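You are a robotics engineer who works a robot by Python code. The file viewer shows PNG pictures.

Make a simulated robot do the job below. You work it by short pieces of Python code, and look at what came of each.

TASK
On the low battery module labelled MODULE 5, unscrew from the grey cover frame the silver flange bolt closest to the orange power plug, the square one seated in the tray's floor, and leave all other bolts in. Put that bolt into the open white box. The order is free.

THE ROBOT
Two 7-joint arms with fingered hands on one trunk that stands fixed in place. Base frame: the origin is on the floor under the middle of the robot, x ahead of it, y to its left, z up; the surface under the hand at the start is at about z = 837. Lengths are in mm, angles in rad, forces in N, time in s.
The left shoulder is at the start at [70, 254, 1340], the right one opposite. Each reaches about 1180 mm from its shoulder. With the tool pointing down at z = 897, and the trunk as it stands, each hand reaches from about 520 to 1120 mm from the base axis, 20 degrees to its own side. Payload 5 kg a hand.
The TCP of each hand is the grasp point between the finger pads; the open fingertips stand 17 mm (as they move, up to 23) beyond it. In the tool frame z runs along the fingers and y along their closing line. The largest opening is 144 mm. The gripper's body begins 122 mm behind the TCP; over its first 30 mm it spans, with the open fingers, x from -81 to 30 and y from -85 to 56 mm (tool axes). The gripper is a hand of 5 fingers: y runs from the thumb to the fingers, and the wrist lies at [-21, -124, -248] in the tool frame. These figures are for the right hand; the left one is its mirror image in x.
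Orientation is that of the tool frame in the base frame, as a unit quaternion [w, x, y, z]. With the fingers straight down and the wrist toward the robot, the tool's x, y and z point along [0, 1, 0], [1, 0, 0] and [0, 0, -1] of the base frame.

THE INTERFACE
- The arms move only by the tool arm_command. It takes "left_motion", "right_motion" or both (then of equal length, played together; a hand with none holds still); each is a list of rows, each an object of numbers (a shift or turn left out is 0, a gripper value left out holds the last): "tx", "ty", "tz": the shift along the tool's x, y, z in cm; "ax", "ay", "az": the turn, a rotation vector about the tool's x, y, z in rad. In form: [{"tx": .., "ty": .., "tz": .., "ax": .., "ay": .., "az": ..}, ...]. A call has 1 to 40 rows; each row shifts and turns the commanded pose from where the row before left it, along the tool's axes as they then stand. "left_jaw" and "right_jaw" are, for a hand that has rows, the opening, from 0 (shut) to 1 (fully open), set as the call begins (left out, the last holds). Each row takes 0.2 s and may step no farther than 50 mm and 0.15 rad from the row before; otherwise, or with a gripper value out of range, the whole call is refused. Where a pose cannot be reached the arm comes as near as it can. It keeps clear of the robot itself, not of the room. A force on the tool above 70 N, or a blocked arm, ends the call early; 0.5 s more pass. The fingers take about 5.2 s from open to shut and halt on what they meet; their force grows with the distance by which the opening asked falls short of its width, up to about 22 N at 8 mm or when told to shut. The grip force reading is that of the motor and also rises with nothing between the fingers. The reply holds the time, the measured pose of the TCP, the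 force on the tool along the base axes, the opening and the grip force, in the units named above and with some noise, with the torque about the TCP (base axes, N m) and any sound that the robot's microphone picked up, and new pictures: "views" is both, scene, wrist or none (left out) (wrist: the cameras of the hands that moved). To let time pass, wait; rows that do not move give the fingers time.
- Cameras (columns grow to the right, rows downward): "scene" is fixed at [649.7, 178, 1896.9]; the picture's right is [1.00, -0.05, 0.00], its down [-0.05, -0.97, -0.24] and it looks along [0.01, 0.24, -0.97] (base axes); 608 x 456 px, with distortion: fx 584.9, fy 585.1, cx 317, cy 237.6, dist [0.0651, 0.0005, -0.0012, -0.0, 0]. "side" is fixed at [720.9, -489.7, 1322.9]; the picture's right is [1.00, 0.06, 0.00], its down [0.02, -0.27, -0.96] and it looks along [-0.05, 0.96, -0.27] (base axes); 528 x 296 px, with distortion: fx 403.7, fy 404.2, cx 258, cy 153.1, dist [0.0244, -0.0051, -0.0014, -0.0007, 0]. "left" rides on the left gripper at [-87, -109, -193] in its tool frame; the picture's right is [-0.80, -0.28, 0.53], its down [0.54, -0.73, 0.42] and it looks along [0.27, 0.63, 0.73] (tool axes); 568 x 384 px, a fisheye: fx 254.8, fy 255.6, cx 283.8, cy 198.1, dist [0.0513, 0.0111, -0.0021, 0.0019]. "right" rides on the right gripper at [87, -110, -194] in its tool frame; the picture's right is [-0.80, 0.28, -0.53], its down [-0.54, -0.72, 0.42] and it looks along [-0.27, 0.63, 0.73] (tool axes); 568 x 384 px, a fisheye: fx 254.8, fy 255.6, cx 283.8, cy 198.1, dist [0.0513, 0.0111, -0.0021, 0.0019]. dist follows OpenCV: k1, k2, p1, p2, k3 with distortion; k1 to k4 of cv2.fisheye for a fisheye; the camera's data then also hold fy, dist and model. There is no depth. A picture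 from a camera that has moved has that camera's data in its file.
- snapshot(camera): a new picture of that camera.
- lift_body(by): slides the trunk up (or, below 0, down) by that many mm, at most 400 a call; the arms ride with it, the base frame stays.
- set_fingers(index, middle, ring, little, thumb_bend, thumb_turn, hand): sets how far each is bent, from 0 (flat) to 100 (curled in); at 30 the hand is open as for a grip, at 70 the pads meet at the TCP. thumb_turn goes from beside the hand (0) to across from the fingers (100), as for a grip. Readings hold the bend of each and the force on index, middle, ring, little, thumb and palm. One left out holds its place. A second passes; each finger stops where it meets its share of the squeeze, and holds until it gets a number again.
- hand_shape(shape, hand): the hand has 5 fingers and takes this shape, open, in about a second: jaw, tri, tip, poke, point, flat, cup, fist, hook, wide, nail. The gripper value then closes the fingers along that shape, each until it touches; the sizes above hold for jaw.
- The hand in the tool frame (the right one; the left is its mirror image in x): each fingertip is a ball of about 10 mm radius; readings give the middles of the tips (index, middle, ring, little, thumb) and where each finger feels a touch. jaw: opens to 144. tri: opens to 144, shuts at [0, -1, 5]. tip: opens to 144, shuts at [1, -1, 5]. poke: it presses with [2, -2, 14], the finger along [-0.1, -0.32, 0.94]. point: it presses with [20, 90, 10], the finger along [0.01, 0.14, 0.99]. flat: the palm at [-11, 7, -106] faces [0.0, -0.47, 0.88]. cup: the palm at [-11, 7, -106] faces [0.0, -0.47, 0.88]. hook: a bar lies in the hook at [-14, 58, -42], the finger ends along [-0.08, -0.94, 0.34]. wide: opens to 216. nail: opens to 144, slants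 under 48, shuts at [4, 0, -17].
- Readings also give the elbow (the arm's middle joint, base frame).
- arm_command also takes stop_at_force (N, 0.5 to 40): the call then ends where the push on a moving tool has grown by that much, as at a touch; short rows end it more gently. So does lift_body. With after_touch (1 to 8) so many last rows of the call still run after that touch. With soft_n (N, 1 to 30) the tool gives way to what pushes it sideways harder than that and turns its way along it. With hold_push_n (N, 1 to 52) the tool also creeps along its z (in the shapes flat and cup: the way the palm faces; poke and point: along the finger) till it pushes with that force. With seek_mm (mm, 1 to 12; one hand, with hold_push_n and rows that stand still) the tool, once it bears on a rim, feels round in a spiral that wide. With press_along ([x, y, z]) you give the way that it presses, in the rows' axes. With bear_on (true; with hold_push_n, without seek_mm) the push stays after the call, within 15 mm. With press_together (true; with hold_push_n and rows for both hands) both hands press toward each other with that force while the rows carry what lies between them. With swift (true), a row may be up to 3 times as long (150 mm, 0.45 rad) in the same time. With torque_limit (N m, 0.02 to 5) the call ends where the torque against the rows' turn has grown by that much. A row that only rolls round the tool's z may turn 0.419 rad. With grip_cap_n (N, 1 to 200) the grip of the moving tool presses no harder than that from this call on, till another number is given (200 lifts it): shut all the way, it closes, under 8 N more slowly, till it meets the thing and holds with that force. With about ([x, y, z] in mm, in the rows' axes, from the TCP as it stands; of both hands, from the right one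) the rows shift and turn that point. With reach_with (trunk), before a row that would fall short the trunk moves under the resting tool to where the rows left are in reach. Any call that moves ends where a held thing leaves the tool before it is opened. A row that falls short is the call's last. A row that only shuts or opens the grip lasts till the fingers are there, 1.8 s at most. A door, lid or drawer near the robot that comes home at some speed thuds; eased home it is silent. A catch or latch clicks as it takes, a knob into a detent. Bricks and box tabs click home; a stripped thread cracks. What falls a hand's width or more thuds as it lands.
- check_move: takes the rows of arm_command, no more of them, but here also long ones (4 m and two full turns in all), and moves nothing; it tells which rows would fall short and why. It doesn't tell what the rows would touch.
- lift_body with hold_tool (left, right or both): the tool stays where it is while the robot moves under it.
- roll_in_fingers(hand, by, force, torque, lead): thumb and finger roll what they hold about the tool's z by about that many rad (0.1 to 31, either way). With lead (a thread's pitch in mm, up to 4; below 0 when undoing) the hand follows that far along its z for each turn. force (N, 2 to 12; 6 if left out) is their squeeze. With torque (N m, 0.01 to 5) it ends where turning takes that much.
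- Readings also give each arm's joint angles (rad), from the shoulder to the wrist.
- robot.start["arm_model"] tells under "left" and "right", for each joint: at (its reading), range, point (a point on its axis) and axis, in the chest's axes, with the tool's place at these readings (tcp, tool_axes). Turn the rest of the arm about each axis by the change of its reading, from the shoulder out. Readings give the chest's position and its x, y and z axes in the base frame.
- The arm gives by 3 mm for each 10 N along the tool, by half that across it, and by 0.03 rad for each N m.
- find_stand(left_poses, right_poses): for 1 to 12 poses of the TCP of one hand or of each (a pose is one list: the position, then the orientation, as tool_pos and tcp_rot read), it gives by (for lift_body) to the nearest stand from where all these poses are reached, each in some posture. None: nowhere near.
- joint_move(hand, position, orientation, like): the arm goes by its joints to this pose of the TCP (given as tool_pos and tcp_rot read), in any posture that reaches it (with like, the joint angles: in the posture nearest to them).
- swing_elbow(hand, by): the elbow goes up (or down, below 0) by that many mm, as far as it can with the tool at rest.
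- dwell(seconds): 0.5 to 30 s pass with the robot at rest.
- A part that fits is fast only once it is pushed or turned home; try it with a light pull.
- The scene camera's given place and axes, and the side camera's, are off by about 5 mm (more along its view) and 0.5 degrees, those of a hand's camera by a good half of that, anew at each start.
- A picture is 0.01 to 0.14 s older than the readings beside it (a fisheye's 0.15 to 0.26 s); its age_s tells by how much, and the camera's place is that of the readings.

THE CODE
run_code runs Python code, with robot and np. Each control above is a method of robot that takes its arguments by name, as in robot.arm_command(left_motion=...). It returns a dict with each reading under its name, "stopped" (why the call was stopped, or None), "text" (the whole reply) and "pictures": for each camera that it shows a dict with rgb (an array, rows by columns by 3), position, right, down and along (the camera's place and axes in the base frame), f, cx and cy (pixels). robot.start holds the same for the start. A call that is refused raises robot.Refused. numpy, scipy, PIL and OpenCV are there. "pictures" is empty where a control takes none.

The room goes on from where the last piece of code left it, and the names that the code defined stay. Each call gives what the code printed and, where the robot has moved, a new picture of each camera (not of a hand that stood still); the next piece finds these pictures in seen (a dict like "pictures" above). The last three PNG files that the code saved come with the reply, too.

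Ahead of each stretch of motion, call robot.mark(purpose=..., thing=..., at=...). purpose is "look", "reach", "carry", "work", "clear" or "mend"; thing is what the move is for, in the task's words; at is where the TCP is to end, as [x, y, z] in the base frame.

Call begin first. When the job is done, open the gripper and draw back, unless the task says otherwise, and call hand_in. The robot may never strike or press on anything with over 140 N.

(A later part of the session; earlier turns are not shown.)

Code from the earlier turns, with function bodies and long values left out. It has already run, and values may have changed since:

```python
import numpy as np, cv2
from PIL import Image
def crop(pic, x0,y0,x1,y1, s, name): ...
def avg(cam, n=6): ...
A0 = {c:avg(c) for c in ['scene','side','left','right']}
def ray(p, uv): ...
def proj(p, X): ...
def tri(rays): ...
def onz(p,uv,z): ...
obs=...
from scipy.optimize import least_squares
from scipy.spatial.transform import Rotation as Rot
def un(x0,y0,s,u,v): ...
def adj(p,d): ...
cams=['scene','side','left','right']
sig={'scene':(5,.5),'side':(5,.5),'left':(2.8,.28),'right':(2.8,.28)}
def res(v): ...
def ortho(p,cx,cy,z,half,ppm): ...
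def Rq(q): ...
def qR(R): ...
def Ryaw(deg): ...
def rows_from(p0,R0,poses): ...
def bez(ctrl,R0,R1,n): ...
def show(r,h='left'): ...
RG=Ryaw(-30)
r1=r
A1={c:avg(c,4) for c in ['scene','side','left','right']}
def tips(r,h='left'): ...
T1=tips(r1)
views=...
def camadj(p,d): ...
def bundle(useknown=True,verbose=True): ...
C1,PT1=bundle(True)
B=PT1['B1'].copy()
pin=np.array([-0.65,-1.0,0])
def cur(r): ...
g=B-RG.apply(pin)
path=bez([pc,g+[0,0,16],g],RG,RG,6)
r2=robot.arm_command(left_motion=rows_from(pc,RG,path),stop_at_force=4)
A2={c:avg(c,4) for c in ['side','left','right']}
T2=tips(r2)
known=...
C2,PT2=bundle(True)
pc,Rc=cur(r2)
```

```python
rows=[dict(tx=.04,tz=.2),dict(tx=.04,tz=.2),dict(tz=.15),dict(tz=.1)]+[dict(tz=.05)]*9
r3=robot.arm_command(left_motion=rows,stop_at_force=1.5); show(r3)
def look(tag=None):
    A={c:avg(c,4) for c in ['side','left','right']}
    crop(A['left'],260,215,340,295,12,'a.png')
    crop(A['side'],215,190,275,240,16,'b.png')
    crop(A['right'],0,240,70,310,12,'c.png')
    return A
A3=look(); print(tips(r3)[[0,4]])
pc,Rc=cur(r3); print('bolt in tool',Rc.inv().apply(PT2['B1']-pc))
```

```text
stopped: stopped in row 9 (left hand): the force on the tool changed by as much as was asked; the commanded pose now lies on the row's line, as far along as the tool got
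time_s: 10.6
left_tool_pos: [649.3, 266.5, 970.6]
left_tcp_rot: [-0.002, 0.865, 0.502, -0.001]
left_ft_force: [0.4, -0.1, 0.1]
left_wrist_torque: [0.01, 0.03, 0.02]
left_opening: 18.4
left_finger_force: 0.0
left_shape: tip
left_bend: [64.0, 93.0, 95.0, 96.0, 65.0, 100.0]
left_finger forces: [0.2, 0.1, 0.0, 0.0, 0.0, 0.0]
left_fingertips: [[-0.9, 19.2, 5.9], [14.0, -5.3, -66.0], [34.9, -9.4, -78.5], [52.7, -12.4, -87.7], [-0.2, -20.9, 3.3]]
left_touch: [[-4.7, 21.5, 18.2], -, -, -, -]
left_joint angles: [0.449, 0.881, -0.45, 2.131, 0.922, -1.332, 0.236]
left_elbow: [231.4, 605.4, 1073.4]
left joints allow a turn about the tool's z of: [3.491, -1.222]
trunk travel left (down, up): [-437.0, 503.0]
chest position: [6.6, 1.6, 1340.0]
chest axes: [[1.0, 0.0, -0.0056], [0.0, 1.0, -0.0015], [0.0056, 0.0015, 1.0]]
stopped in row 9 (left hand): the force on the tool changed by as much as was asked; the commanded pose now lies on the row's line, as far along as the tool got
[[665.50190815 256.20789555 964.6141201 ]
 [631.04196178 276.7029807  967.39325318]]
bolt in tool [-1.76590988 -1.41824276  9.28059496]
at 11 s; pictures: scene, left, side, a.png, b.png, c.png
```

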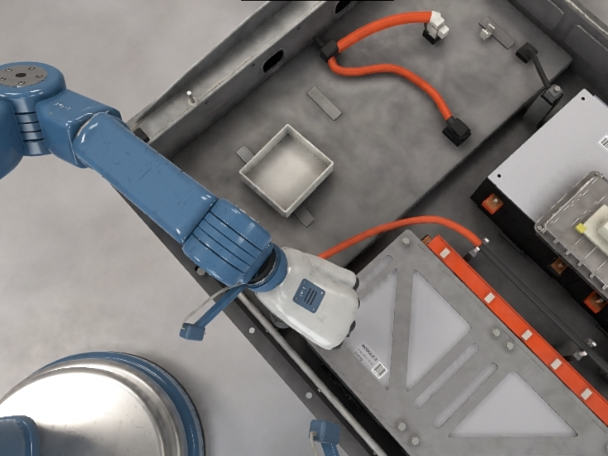

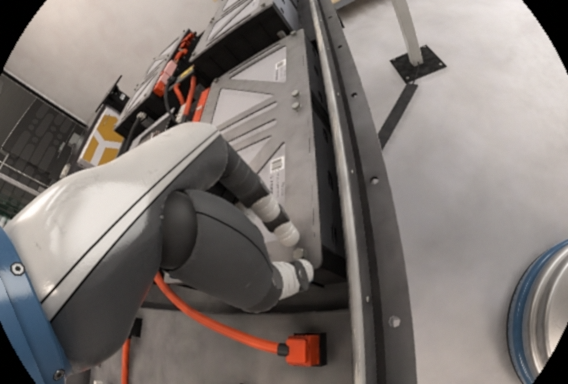

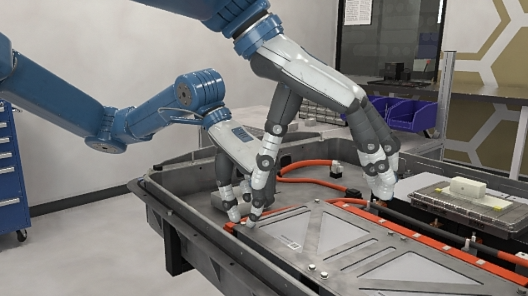

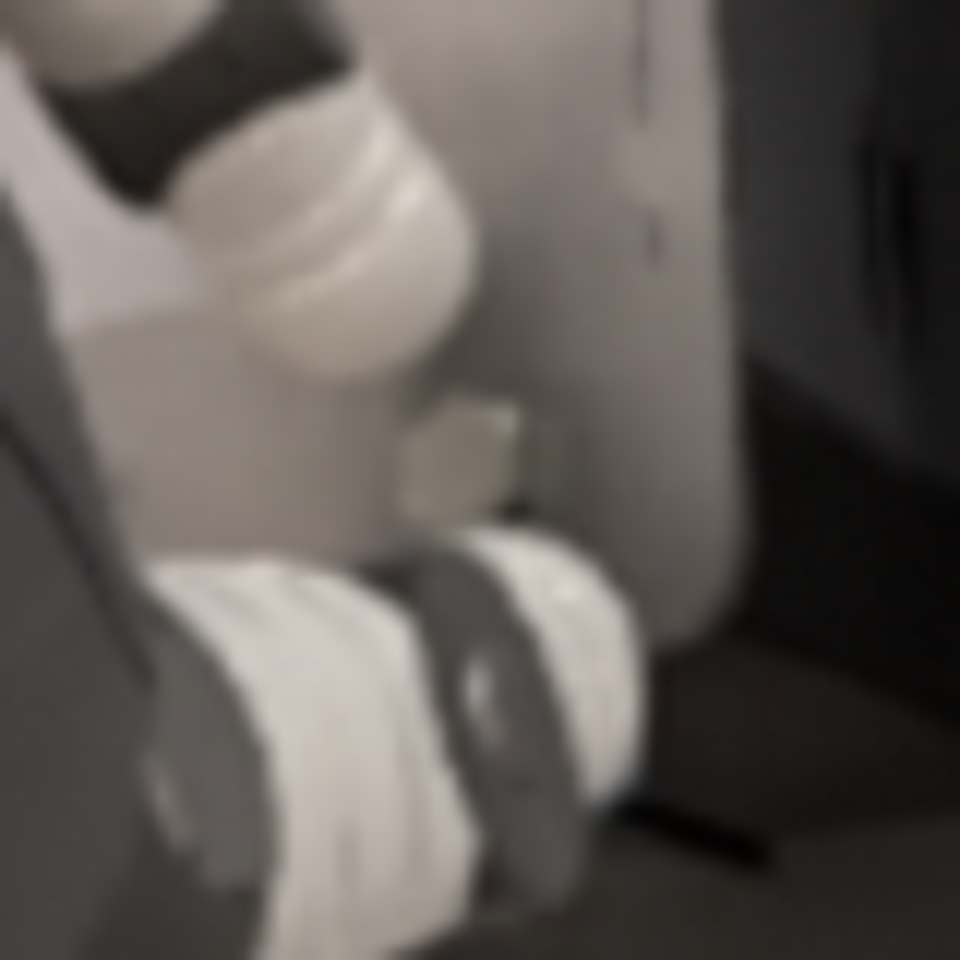

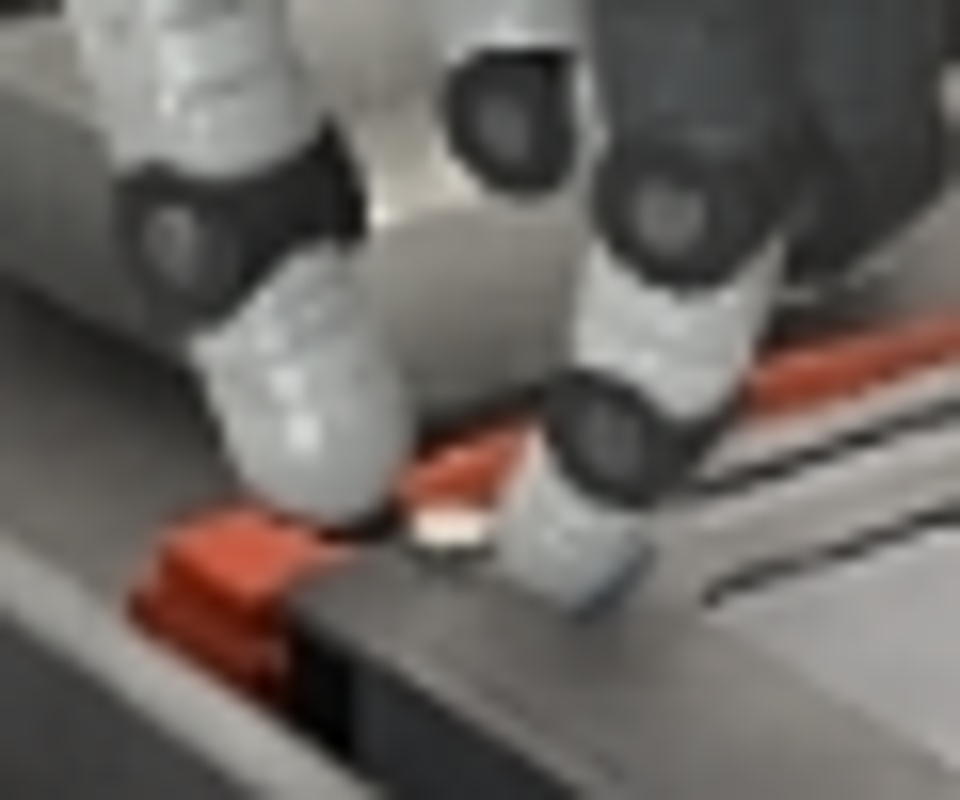

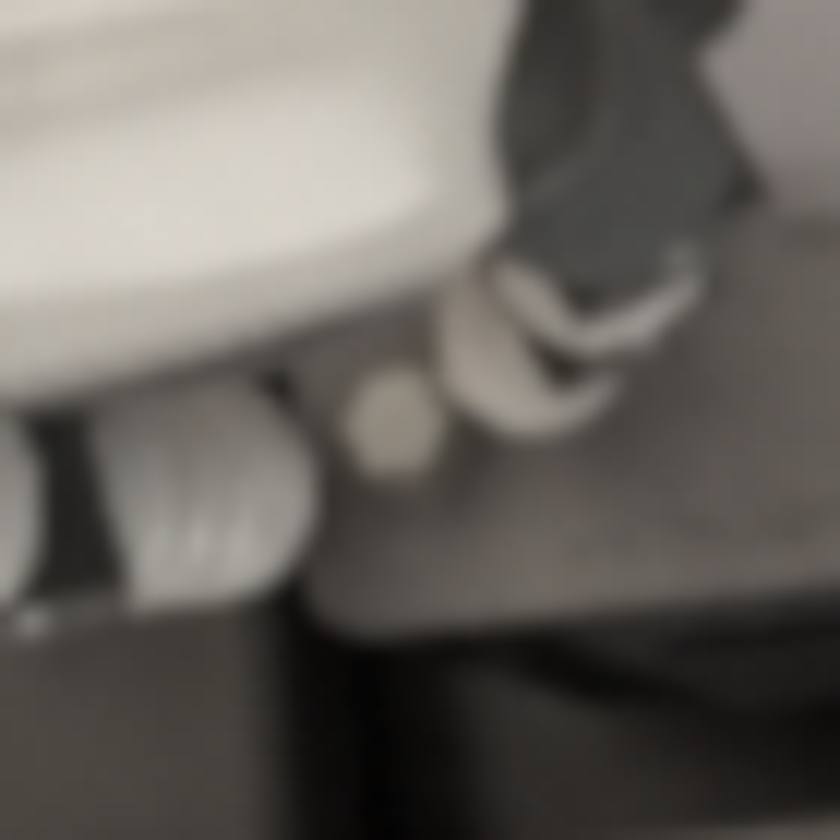

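```python
# calibrated left camera in the tool frame
def totool(p,r):
    pc,Rc=cur(r); q=dict(p); q['position']=Rc.inv().apply(p['position']-pc)
    for a in['right','down','along']: q[a]=Rc.inv().apply(p[a])
    return q
LT=totool(C2['L2'],r2); LT1=totool(C2['L1'],r1)
for L in (LT,LT1):
    print(L['position'])
    for z in (8.5,9.3,10): print(z,onz(L,un(260,215,12,458,463),z))
    print('index',onz(L,un(265,215,14,345,303),6.0),'thumb',onz(L,un(265,215,14,508,787),3.3))
q=dict(C2['R2'])
pi=onz(q,un(0,240,12,538,322),964.6); pt=onz(q,un(0,240,12,203,492),967.4); pb=onz(q,un(0,240,12,395,422),961.3)
print([Rc.inv().apply(v-pc).round(1) for v in (pi,pt,pb)])
for i in range(4):
    rr=robot.snapshot(camera='left'); print(rr['pictures']['left']['position'], [k for k in rr if k!='pictures'][:5])
```

```text
[ -81.54906785 -106.15390266 -191.13747356]
8.5 [-1.58165396 -0.85396832  8.5       ]
9.3 [-1.26120344 -0.43200371  9.3       ]
10 [-0.98080924 -0.06278469 10.        ]
index [-0.43423197 18.38224735  6.        ] thumb [ -0.58793987 -20.28467978   3.3       ]
[ -82.04500828 -105.38115354 -189.90799337]
8.5 [-2.07091889 -1.37375184  8.5       ]
9.3 [-1.74845572 -0.95438405  9.3       ]
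10 [-1.46630044 -0.58743723 10.        ]
index [-0.96463734 17.6972976   6.        ] thumb [ -1.08921991 -20.64910487   3.3       ]
[array([-0.4, 18. ,  5.9]), array([ -1.4, -21.9,   3.3]), array([-2.1, -1.2,  9.3])]
[ 512.9  245.2 1165.5] ['stopped', 'text', 'taken']
[ 512.9  245.2 1165.5] ['stopped', 'text', 'taken']
[ 512.9  245.2 1165.5] ['stopped', 'text', 'taken']
[ 512.9  245.2 1165.5] ['stopped', 'text', 'taken']
at 11 s; pictures: none, as the robot has not moved
```

```python
robot.mark(purpose='work',thing='silver flange bolt closest to the orange power plug',at=[648.6,265.8,971.6])
r=robot.arm_command(left_motion=[dict(tx=-.09,ty=-.02)]); print(r['left_tool_pos'],r['left_ft_force'])
r4=robot.roll_in_fingers(hand='left',by=-6.28,force=7,lead=-1.0); show(r4)
A4=look()
```

```text
[648.4, 266.1, 969.9] [0.2, 0.1, 0.8]
stopped: the grip shut on nothing
time_s: 29.1
left_tool_pos: [648.1, 264.2, 976.1]
left_tcp_rot: [0.007, 0.818, -0.575, 0.01]
left_ft_force: [-1.1, -0.2, 1.6]
left_mean force: [-0.36, -0.03, 1.64]
left_wrist_torque: [-0.01, 0.02, -0.03]
left_opening: 0.0
left_finger_force: 7.2
left_shape: tip
left_bend: [70.0, 97.0, 98.0, 100.0, 70.0, 100.0]
left_finger forces: [0.0, 0.0, 0.0, 0.1, 0.1, 0.0]
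left_fingertips: [[-3.1, 5.7, 5.9], [12.9, -5.1, -74.6], [36.4, -10.6, -86.8], [50.7, -9.5, -94.8], [-0.1, -9.5, 4.1]]
left_joint angles: [1.04, 0.693, -0.988, 1.515, 1.765, -2.026, -1.941]
left_elbow: [405.6, 533.8, 1165.3]
trunk travel left (down, up): [-437.0, 503.0]
chest position: [8.1, 2.0, 1340.0]
chest axes: [[1.0, -0.0001, -0.0063], [0.0001, 1.0, -0.0011], [0.0063, 0.0011, 1.0]]
fingers rolled: -0.873
strokes: 1
stopped: the grip shut on nothing
at 29 s; pictures: scene, left, side, a.png, b.png, c.png
```

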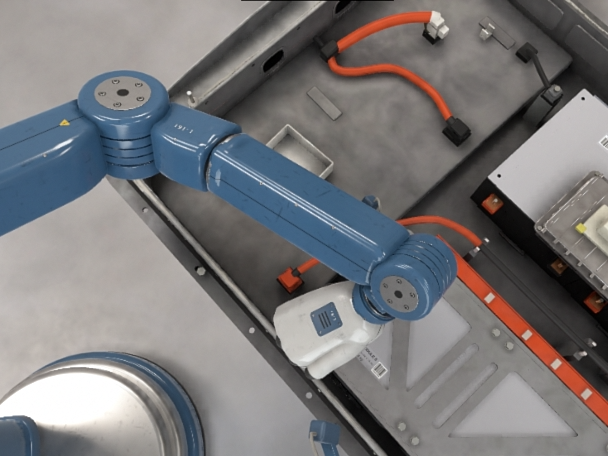

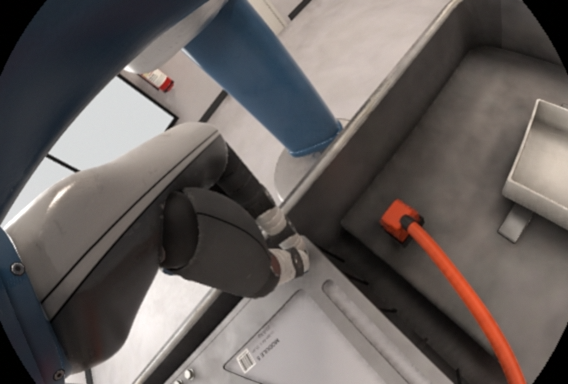

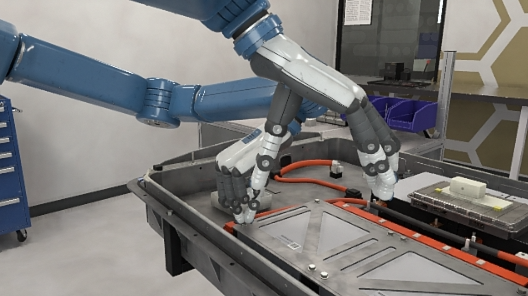

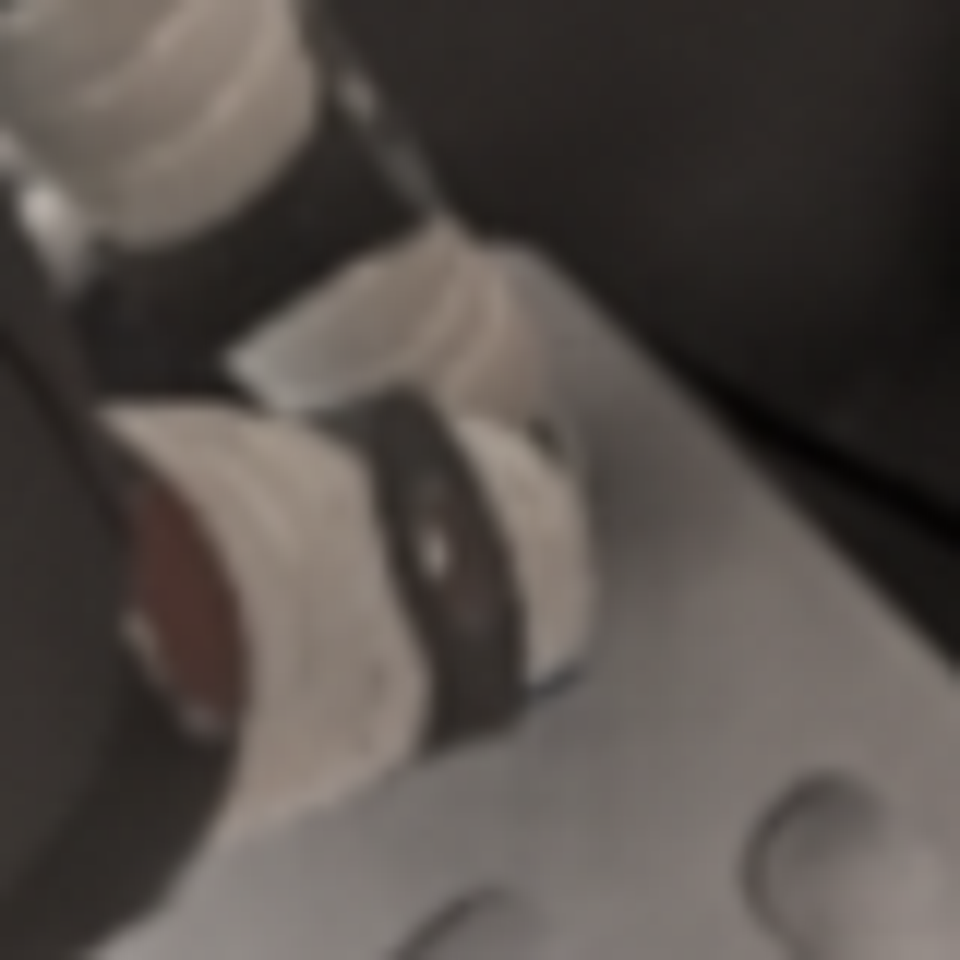

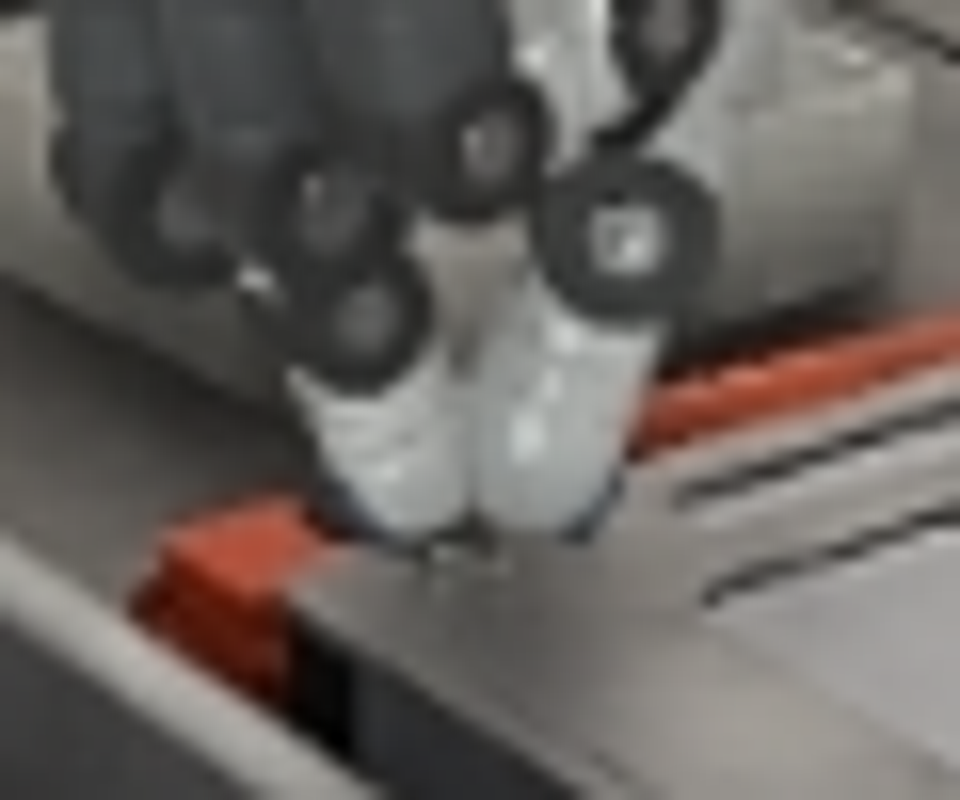

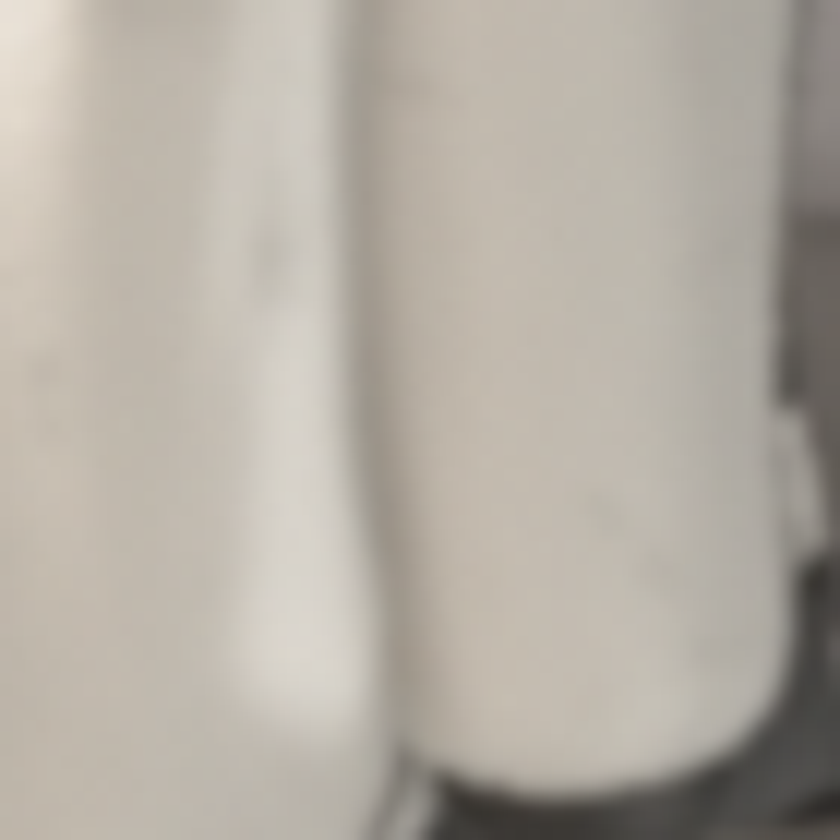

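```python
def yaw_of(R):
    y=R.apply([0,1,0]); return np.degrees(np.arctan2(y[1],y[0]))
pc,Rc=cur(r4); print(yaw_of(Rc), Rc.apply([0,0,1]))
for tot in (120,180,200,220,240,280):
    n=tot//10
    print(tot, robot.check_move(left_motion=[dict(az=-np.radians(10))]*n)['text'])
print(robot.check_move(left_motion=[dict(tz=0)])['text']); print(tips(r4))
M=robot.start['arm_model']['left']
def fk(q,chest,ax):
    pts=np.array(M['point'],float); axs=np.array(M['axis'],float); tcp=np.array(M['tcp'],float); T=np.array(M['tool_axes'],float)
    for i in range(7):
        R=Rot.from_rotvec(axs[i]/np.linalg.norm(axs[i])*(q[i]-M['at'][i])); o=pts[i].copy()
        if i<6:
            pts[i+1:]=R.apply(pts[i+1:]-o)+o; axs[i+1:]=R.apply(axs[i+1:])
        tcp=R.apply(tcp-o)+o; T=R.apply(T)
    ax=np.array(ax)
    return chest+tcp@ax, Rot.from_matrix((T@ax).T), chest+pts@ax
ch=np.array(r4['chest position']); cax=r4['chest axes']
print(fk(r4['left_joint angles'],ch,cax)[0])
rng=np.array(M['range'])
def ik(p,R,q0,ch):
    def f(q):
        a,b,_=fk(q,ch,cax); return np.r_[(a-p),300*(b*R.inv()).as_rotvec(),0.5*(q-q0)]
    return least_squares(f,np.clip(q0,rng[:,0]+1e-3,rng[:,1]-1e-3),bounds=(rng[:,0],rng[:,1])).x
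for dz in (0,150,300):
    print('trunk',dz)
    for sgn in (-1,1):
        q=np.array(r3['left_joint angles'])
        for k in range(0,19 if sgn<0 else 13):
            y=-30+sgn*10*k; q=ik(np.array([648,266,970]),Ryaw(y),q,ch+[0,0,dz])
            if k%3==0: print(y,q.round(2))
Image.fromarray(np.hstack([ortho(camadj(A3['left'],np.r_[-2.9,2,5.3,np.radians([-.22,0,.14])]),*PT2['B1'],12,24),ortho(dict(C2['R2'],rgb=A3['right']['rgb']),*PT2['B1'],12,24)])).point(lambda v:min(255,max(0,(v-70)*3))).save('a.png')
crop(A4['left'],215,290,315,384,10,'b.png')
```

```text
-160.20934019656193 [ 0.00831085 -0.02295434 -0.99970197]
120 every row is in reach
left fingertips at the last pose, as now bent (base frame): [[651.0, 259.0, 969.0], [652.0, 279.0, 1049.0], [663.0, 301.0, 1060.0], [673.0, 313.0, 1069.0], [641.0, 272.0, 970.0]]
180 every row is in reach
left fingertips at the last pose, as now bent (base frame): [[655.0, 264.0, 969.0], [639.0, 276.0, 1049.0], [626.0, 298.0, 1060.0], [621.0, 312.0, 1068.0], [639.0, 262.0, 971.0]]
200 every row is in reach
left fingertips at the last pose, as now bent (base frame): [[655.0, 267.0, 969.0], [636.0, 273.0, 1049.0], [617.0, 288.0, 1060.0], [607.0, 300.0, 1068.0], [641.0, 259.0, 971.0]]
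220 every row is in reach
left fingertips at the last pose, as now bent (base frame): [[654.0, 269.0, 968.0], [635.0, 269.0, 1049.0], [612.0, 277.0, 1060.0], [599.0, 284.0, 1069.0], [643.0, 256.0, 971.0]]
240 every row is in reach
left fingertips at the last pose, as now bent (base frame): [[652.0, 270.0, 968.0], [635.0, 264.0, 1049.0], [610.0, 264.0, 1060.0], [596.0, 267.0, 1069.0], [647.0, 255.0, 971.0]]
280 left hand would fall short: row 28 (row 28: joint 6, 7 at its end (1 is at the shoulder); short by 2.0 mm and 0.209 rad; another posture of the arm reaches the last pose; with reach_with the robot looks for a place from which the rows are in reach)
left fingertips at the last pose, as now bent (base frame): [[648.0, 272.0, 968.0], [640.0, 257.0, 1050.0], [621.0, 241.0, 1061.0], [608.0, 233.0, 1070.0], [653.0, 256.0, 971.0]]
every row is in reach
left fingertips at the last pose, as now bent (base frame): [[642.0, 266.0, 968.0], [657.0, 257.0, 1050.0], [669.0, 236.0, 1061.0], [674.0, 223.0, 1071.0], [658.0, 268.0, 971.0]]
[[ 641.73640311  265.05067097  970.12580603]
 [ 656.64520881  255.50471328 1050.99293288]
 [ 669.67330368  235.54155644 1063.76325445]
 [ 673.41208743  221.90136814 1072.10991601]
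 [ 657.03911799  267.41650588  971.99923672]]
[644.05311073 263.14184025 980.0342099 ]
trunk 0
-30 [ 0.44  0.88 -0.45  2.12  0.92 -1.32  0.22]
-60 [ 0.52  0.88 -0.47  1.96  1.32 -1.32 -0.4 ]
-90 [ 0.65  0.8  -0.53  1.77  1.56 -1.55 -0.94]
-120 [ 0.79  0.71 -0.63  1.6   1.66 -1.83 -1.38]
-150 [ 0.97  0.68 -0.88  1.5   1.73 -2.01 -1.8 ]
-180 [ 1.26  0.69 -1.36  1.49  1.82 -2.01 -2.26]
-210 [ 1.44  0.65 -1.65  1.57  1.74 -2.01 -2.69]
-30 [ 0.44  0.88 -0.45  2.12  0.92 -1.32  0.22]
0 [ 0.43  0.76 -0.46  2.21  0.53 -1.59  0.74]
30 [ 0.47  0.6  -0.53  2.19  0.22 -1.95  1.11]
60 [ 1.18  0.81 -1.39  2.08  0.76 -2.01  2.16]
90 [ 1.47  0.7  -1.71  1.91  1.2  -2.01  2.76]
trunk 150
-30 [ 0.28  0.82 -0.53  1.96  0.77 -1.07  0.14]
-60 [ 0.4   0.85 -0.59  1.81  1.24 -1.09 -0.55]
-90 [ 0.54  0.78 -0.65  1.62  1.5  -1.35 -1.13]
-120 [ 0.69  0.69 -0.76  1.45  1.57 -1.64 -1.58]
-150 [ 0.81  0.61 -0.9   1.35  1.53 -1.89 -2.  ]
-180 [ 0.95  0.58 -1.14  1.33  1.48 -2.01 -2.41]
-210 [ 1.09  0.58 -1.42  1.42  1.4  -2.01 -2.79]
-30 [ 0.28  0.82 -0.53  1.96  0.77 -1.07  0.14]
0 [ 0.19  0.66 -0.45  2.05  0.32 -1.33  0.65]
30 [ 0.2   0.47 -0.45  2.04 -0.03 -1.65  1.01]
60 [ 0.26  0.29 -0.43  1.93 -0.3  -1.94  1.32]
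90 [ 0.27 -0.13 -0.13  1.76 -0.82 -2.01  1.35]
trunk 300
-30 [ 0.2   0.72 -0.61  1.71  0.69 -0.82  0.02]
-60 [ 0.36  0.76 -0.71  1.55  1.24 -0.88 -0.75]
-90 [ 0.5   0.69 -0.77  1.36  1.49 -1.18 -1.36]
-120 [ 0.65  0.6  -0.88  1.17  1.52 -1.48 -1.81]
-150 [ 0.77  0.51 -1.02  1.05  1.45 -1.7  -2.22]
-180 [ 0.85  0.45 -1.19  1.03  1.33 -1.83 -2.61]
-210 [ 0.91  0.45 -1.37  1.13  1.18 -1.87 -2.96]
-30 [ 0.2   0.72 -0.61  1.71  0.69 -0.82  0.02]
0 [ 0.06  0.51 -0.42  1.79  0.17 -1.05  0.54]
30 [ 0.04  0.28 -0.33  1.77 -0.23 -1.31  0.93]
60 [ 0.1   0.09 -0.27  1.67 -0.51 -1.56  1.27]
90 [ 0.21 -0.07 -0.16  1.5  -0.69 -1.79  1.62]
at 29 s; pictures: scene, side, a.png, b.png
```

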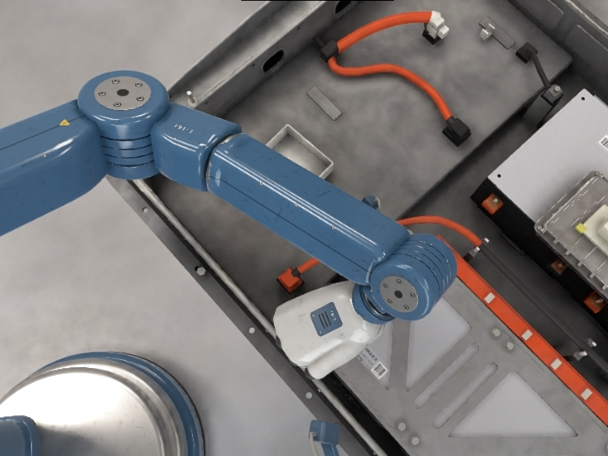

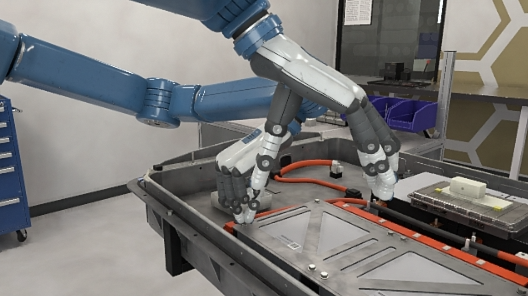

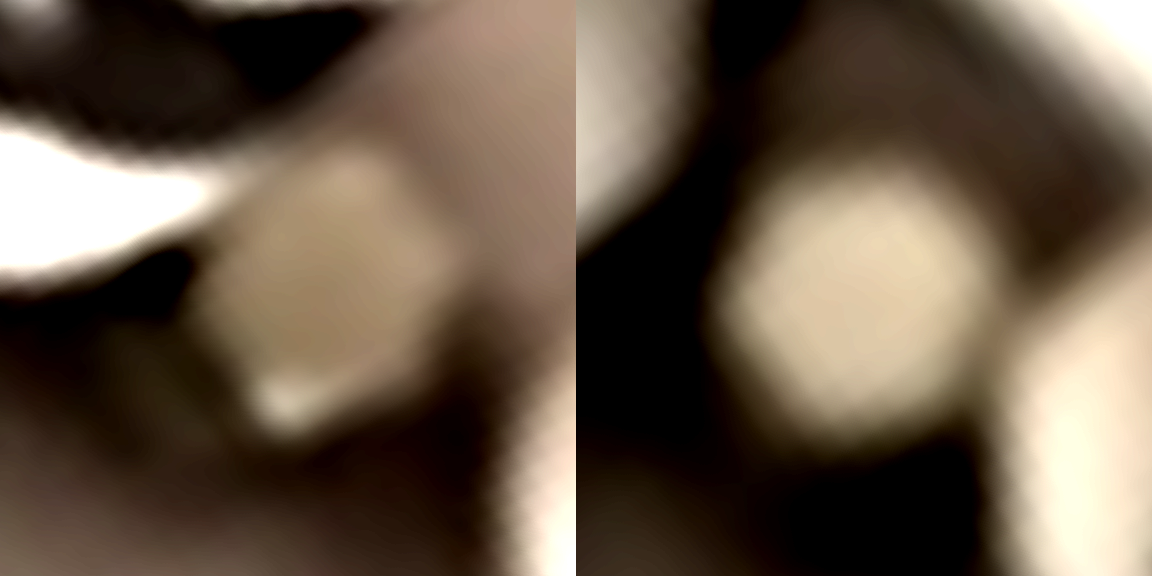

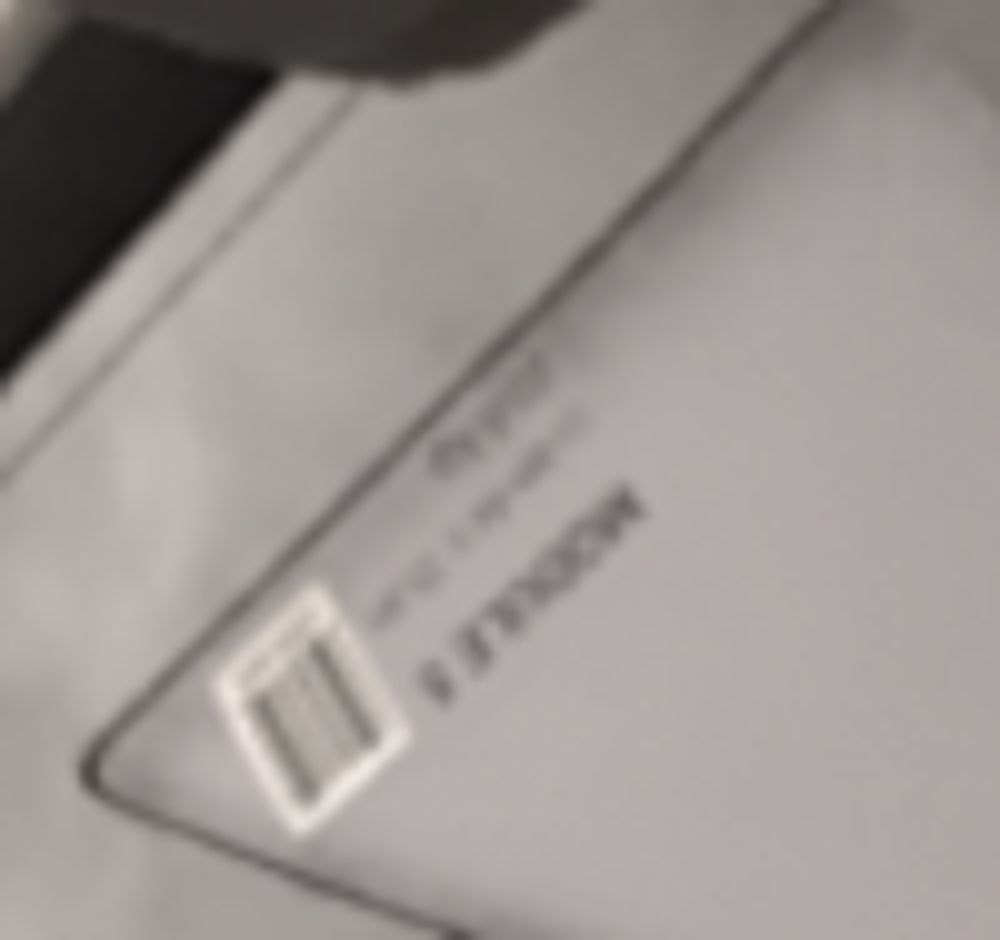

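```python
robot.mark(purpose='mend',thing='silver flange bolt closest to the orange power plug',at=[648,265,975])
r=robot.arm_command(left_motion=[dict(tz=0)],left_jaw=17/144); show(r)
r5=robot.lift_body(by=250,hold_tool='left'); show(r5)
A5=look(); pc,Rc=cur(r5); print(yaw_of(Rc),Rc.apply([0,0,1]),Rc.inv().apply(PT2['B1']-pc))
print(robot.check_move(left_motion=[dict(tz=0)])['text']); print(tips(r5))
DL=np.r_[-2.9,2,5.3,np.radians([-.22,0,.14])]
def stretch(im,lo=2,hi=98):
    a,b=np.percentile(im,[lo,hi]); return np.clip((im.astype(float)-a)*255/(b-a),0,255).astype(np.uint8)
Image.fromarray(stretch(ortho(camadj(A5['left'],DL),*PT2['B1'],15,24))).save('c.png')
```

```text
stopped: None
time_s: 30.1
left_tool_pos: [648.6, 264.9, 975.1]
left_tcp_rot: [0.007, 0.818, -0.575, 0.01]
left_ft_force: [-0.6, -0.3, -0.6]
left_mean force: [0.07, -0.13, 0.69]
left_wrist_torque: [0.02, 0.01, 0.01]
left_opening: 15.8
left_finger_force: 0.0
left_shape: tip
left_bend: [65.0, 93.0, 95.0, 96.0, 66.0, 100.0]
left_finger forces: [0.1, 0.0, 0.0, 0.1, 0.0, 0.0]
left_fingertips: [[-1.0, 17.8, 6.7], [11.2, -5.5, -66.9], [34.7, -9.4, -78.6], [52.0, -11.7, -87.7], [-0.1, -20.6, 4.9]]
left_joint angles: [1.063, 0.703, -1.028, 1.515, 1.784, -2.004, -1.948]
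left_elbow: [410.2, 533.6, 1173.9]
left joints allow a turn about the tool's z of: [1.222, -4.538]
trunk travel left (down, up): [-437.0, 503.0]
chest position: [8.2, 2.2, 1340.5]
chest axes: [[1.0, 0.0, -0.0064], [0.0, 1.0, -0.0012], [0.0064, 0.0012, 1.0]]
stopped: None
time_s: 34.3
left_tool_pos: [648.6, 265.3, 973.3]
left_tcp_rot: [0.007, 0.818, -0.575, 0.01]
left_ft_force: [-0.9, 0.0, 0.1]
left_wrist_torque: [0.02, 0.0, -0.01]
left_opening: 15.9
left_finger_force: 0.0
left_shape: tip
left_bend: [65.0, 93.0, 95.0, 96.0, 66.0, 100.0]
left_finger forces: [0.0, 0.0, 0.1, 0.0, 0.0, 0.1]
left_fingertips: [[-1.0, 17.8, 6.7], [13.3, -5.0, -66.2], [34.4, -9.2, -78.0], [52.0, -11.7, -87.7], [-0.1, -20.6, 4.9]]
left_joint angles: [0.871, 0.586, -1.155, 1.204, 1.55, -1.751, -2.26]
left_elbow: [389.7, 484.6, 1338.1]
trunk travel left (down, up): [-687.0, 253.0]
chest position: [10.4, 1.3, 1588.2]
chest axes: [[1.0, 0.0, -0.0063], [0.0, 1.0, -0.0011], [0.0063, 0.0011, 1.0]]
-160.20934019656193 [ 0.00831085 -0.02295434 -0.99970197] [-1.15025821  1.22445199 11.95008547]
every row is in reach
left fingertips at the last pose, as now bent (base frame): [[631.0, 260.0, 968.0], [657.0, 257.0, 1041.0], [669.0, 237.0, 1053.0], [676.0, 222.0, 1064.0], [667.0, 272.0, 970.0]]
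[[ 631.56853979  260.06005713  966.57672983]
 [ 657.25631934  256.00177598 1039.80519653]
 [ 668.25216372  237.84685178 1052.11698493]
 [ 676.48118088  222.36042556 1062.24387388]
 [ 667.990156    272.25643076  968.400008  ]]
at 34 s; pictures: scene, right, left, side, a.png, b.png, c.png
```

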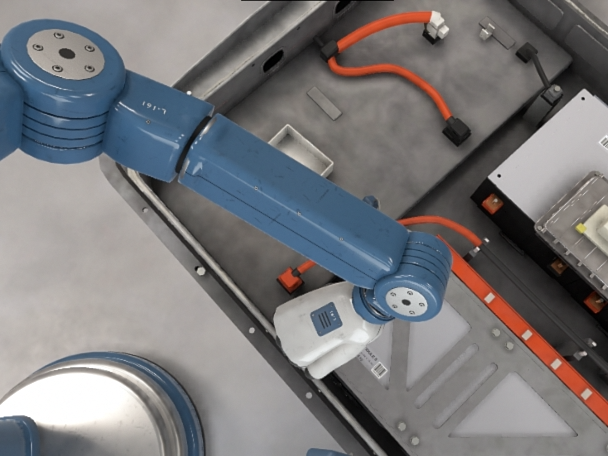

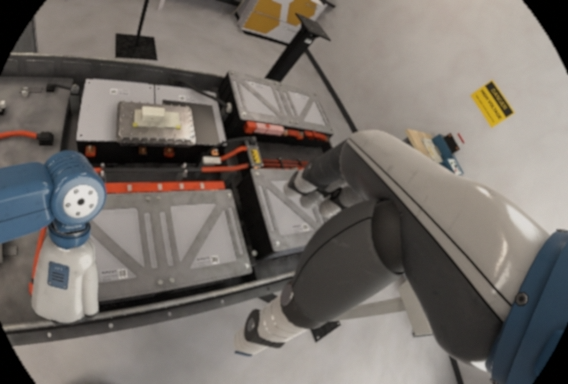

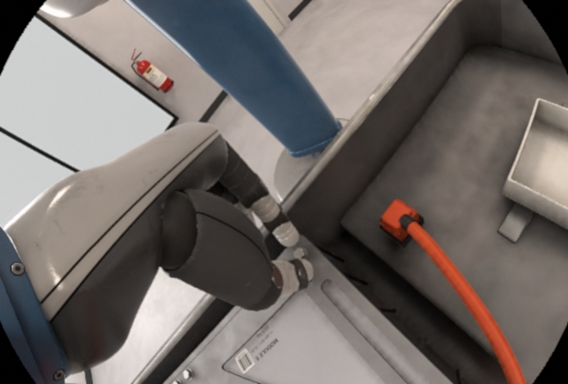

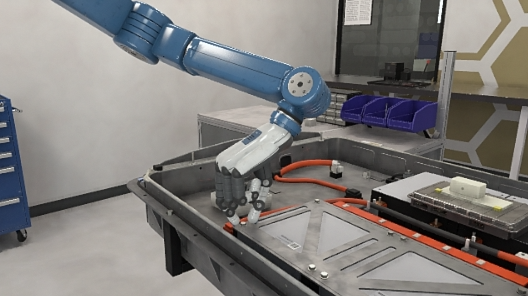

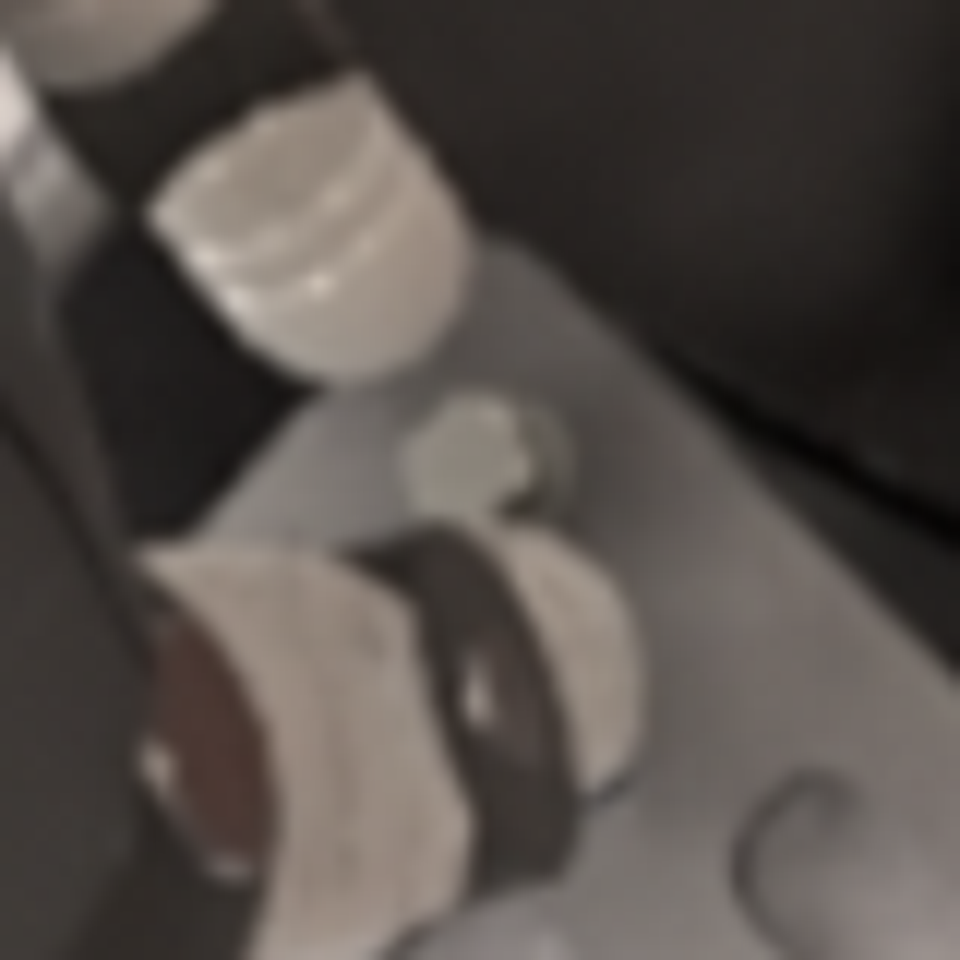

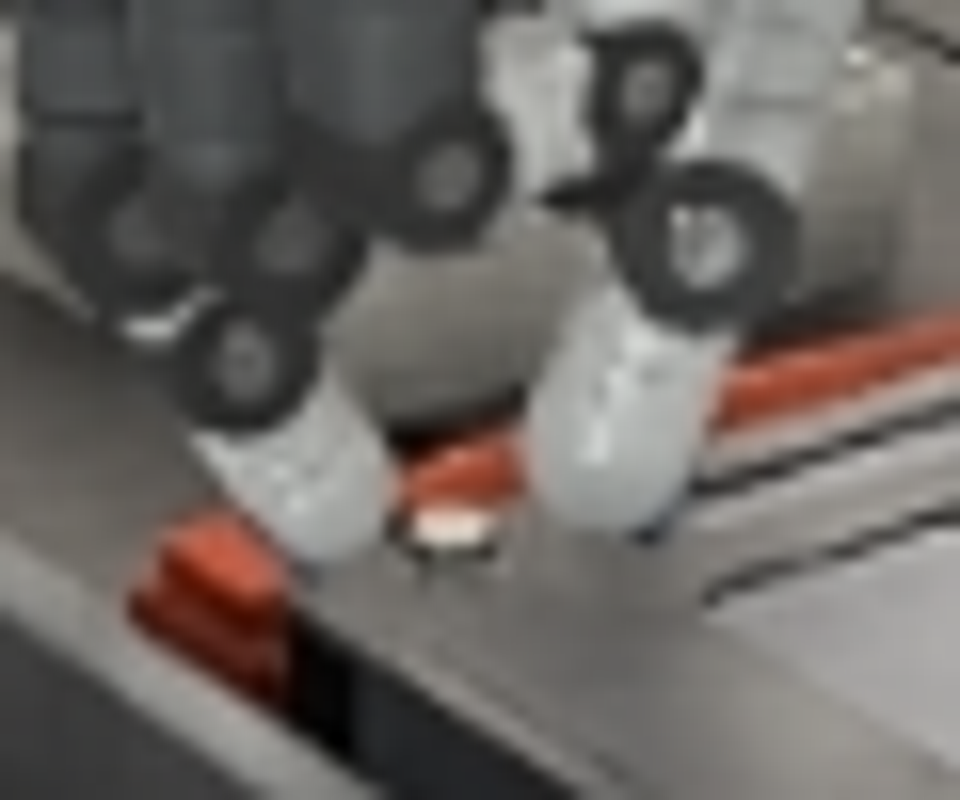

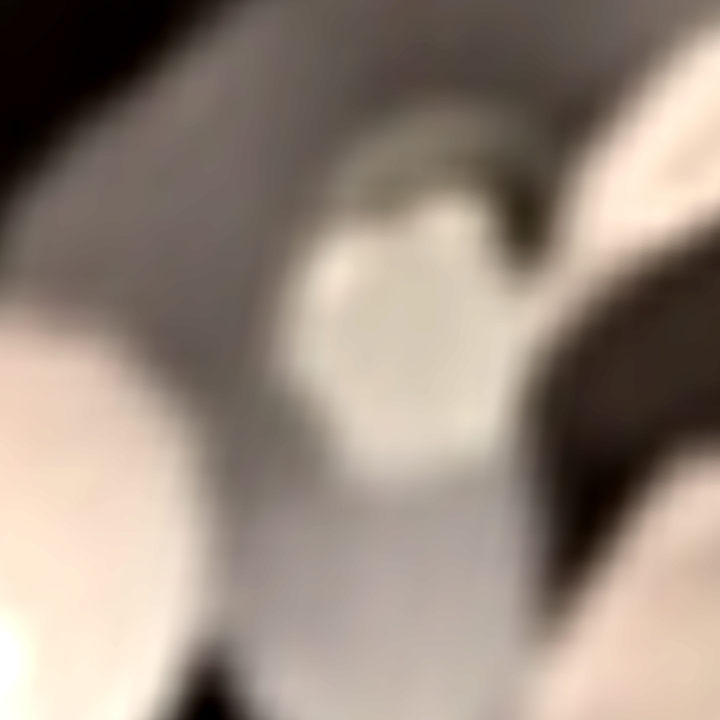

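```python
T5=tips(r5); T3=tips(r3)
views['L5']=(A5['left'],'left'); views['L3']=(A3['left'],'left')
obs['B1']['L5']=un(260,215,12,466,461); obs['B1']['L3']=un(260,215,12,458,463)
known+=[('L5',T5[0],un(260,215,12,352,267),0.8),
 ('side',T5[0],un(215,190,16,321,494),0.5),('side',T5[4],un(215,190,16,612,446),0.4),
 ('side',T3[0],un(215,190,16,566,541),0.5),('side',T3[4],un(215,190,16,328,438),0.4)]
C5,PT5=bundle(True)
print('bolt in tool',Rc.inv().apply(PT5['B1']-pc))
def orthoR(p,c,z,hw,hh,ppm,ang):
    gx,gy=np.meshgrid((np.arange(int(2*hw*ppm))+.5)/ppm-hw, hh-(np.arange(int(2*hh*ppm))+.5)/ppm)
    ca,sa=np.cos(ang),np.sin(ang)
    X=np.stack([c[0]+ca*gx-sa*gy,c[1]+sa*gx+ca*gy,np.full(gx.shape,z)],-1)
    uv=proj(p,X.reshape(-1,3)).reshape(*gx.shape,2).astype(np.float32)
    return cv2.remap(p['rgb'],uv[...,0],uv[...,1],cv2.INTER_LANCZOS4)
d=PT5['B3']-PT5['B1']; ang=np.arctan2(d[1],d[0]); c=PT5['Bar']-d/np.linalg.norm(d)*20
Image.fromarray(np.vstack([stretch(orthoR(C5[v],c,c[2],35,12,14,ang),.5,99) for v in ['scene','L5','right']])).save('a.png')
Image.fromarray(stretch(ortho(C5['scene'],*PT5['B1'][:2],954.6,40,12))).save('b.png')
crop(A5['side'],225,208,265,232,28,'c.png')
```

```text
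chi2 127.65923373666269 149
scene [-2.   2.1 -4.9] [-0.01  0.27  0.08]
side [-1.3  2.8  0.9] [ 0.25  0.15 -0.22]
left [-2.8  2.   5.9] [-0.21 -0.02  0.16]
right [ 3.2 -2.6 -0.7] [0.06 0.16 0.19]
B1 [647.9 265.8 960.7] [0.3 0.3 0.5]
Knear [611.4 474.7 909.9] [0.7 0.7 0.9]
Bar [750.4 193.5 951. ] [0.5 0.5 0.7]
L1 [ 0.2 -0.2]
L1 [-0.6  0.9]
side [ 0.1 -0.3]
side [ 0.8 -0.5]
R1 [-1.6 -0. ]
side [-1.1 -0.2]
L2 [0.8 0.1]
L2 [0. 1.]
side [-0.4  0.1]
side [ 0.2 -0.4]
R2 [0.2 0.6]
R2 [0.5 1.5]
L5 [ 0.6 -0.7]
side [-0.3  0.4]
side [-0.2  0.5]
side [ 0.9 -0.4]
side [-0.1  0.1]
bolt in tool [-1.01606726  0.52390697 12.60102451]
at 34 s; pictures: a.png, b.png, c.png
```

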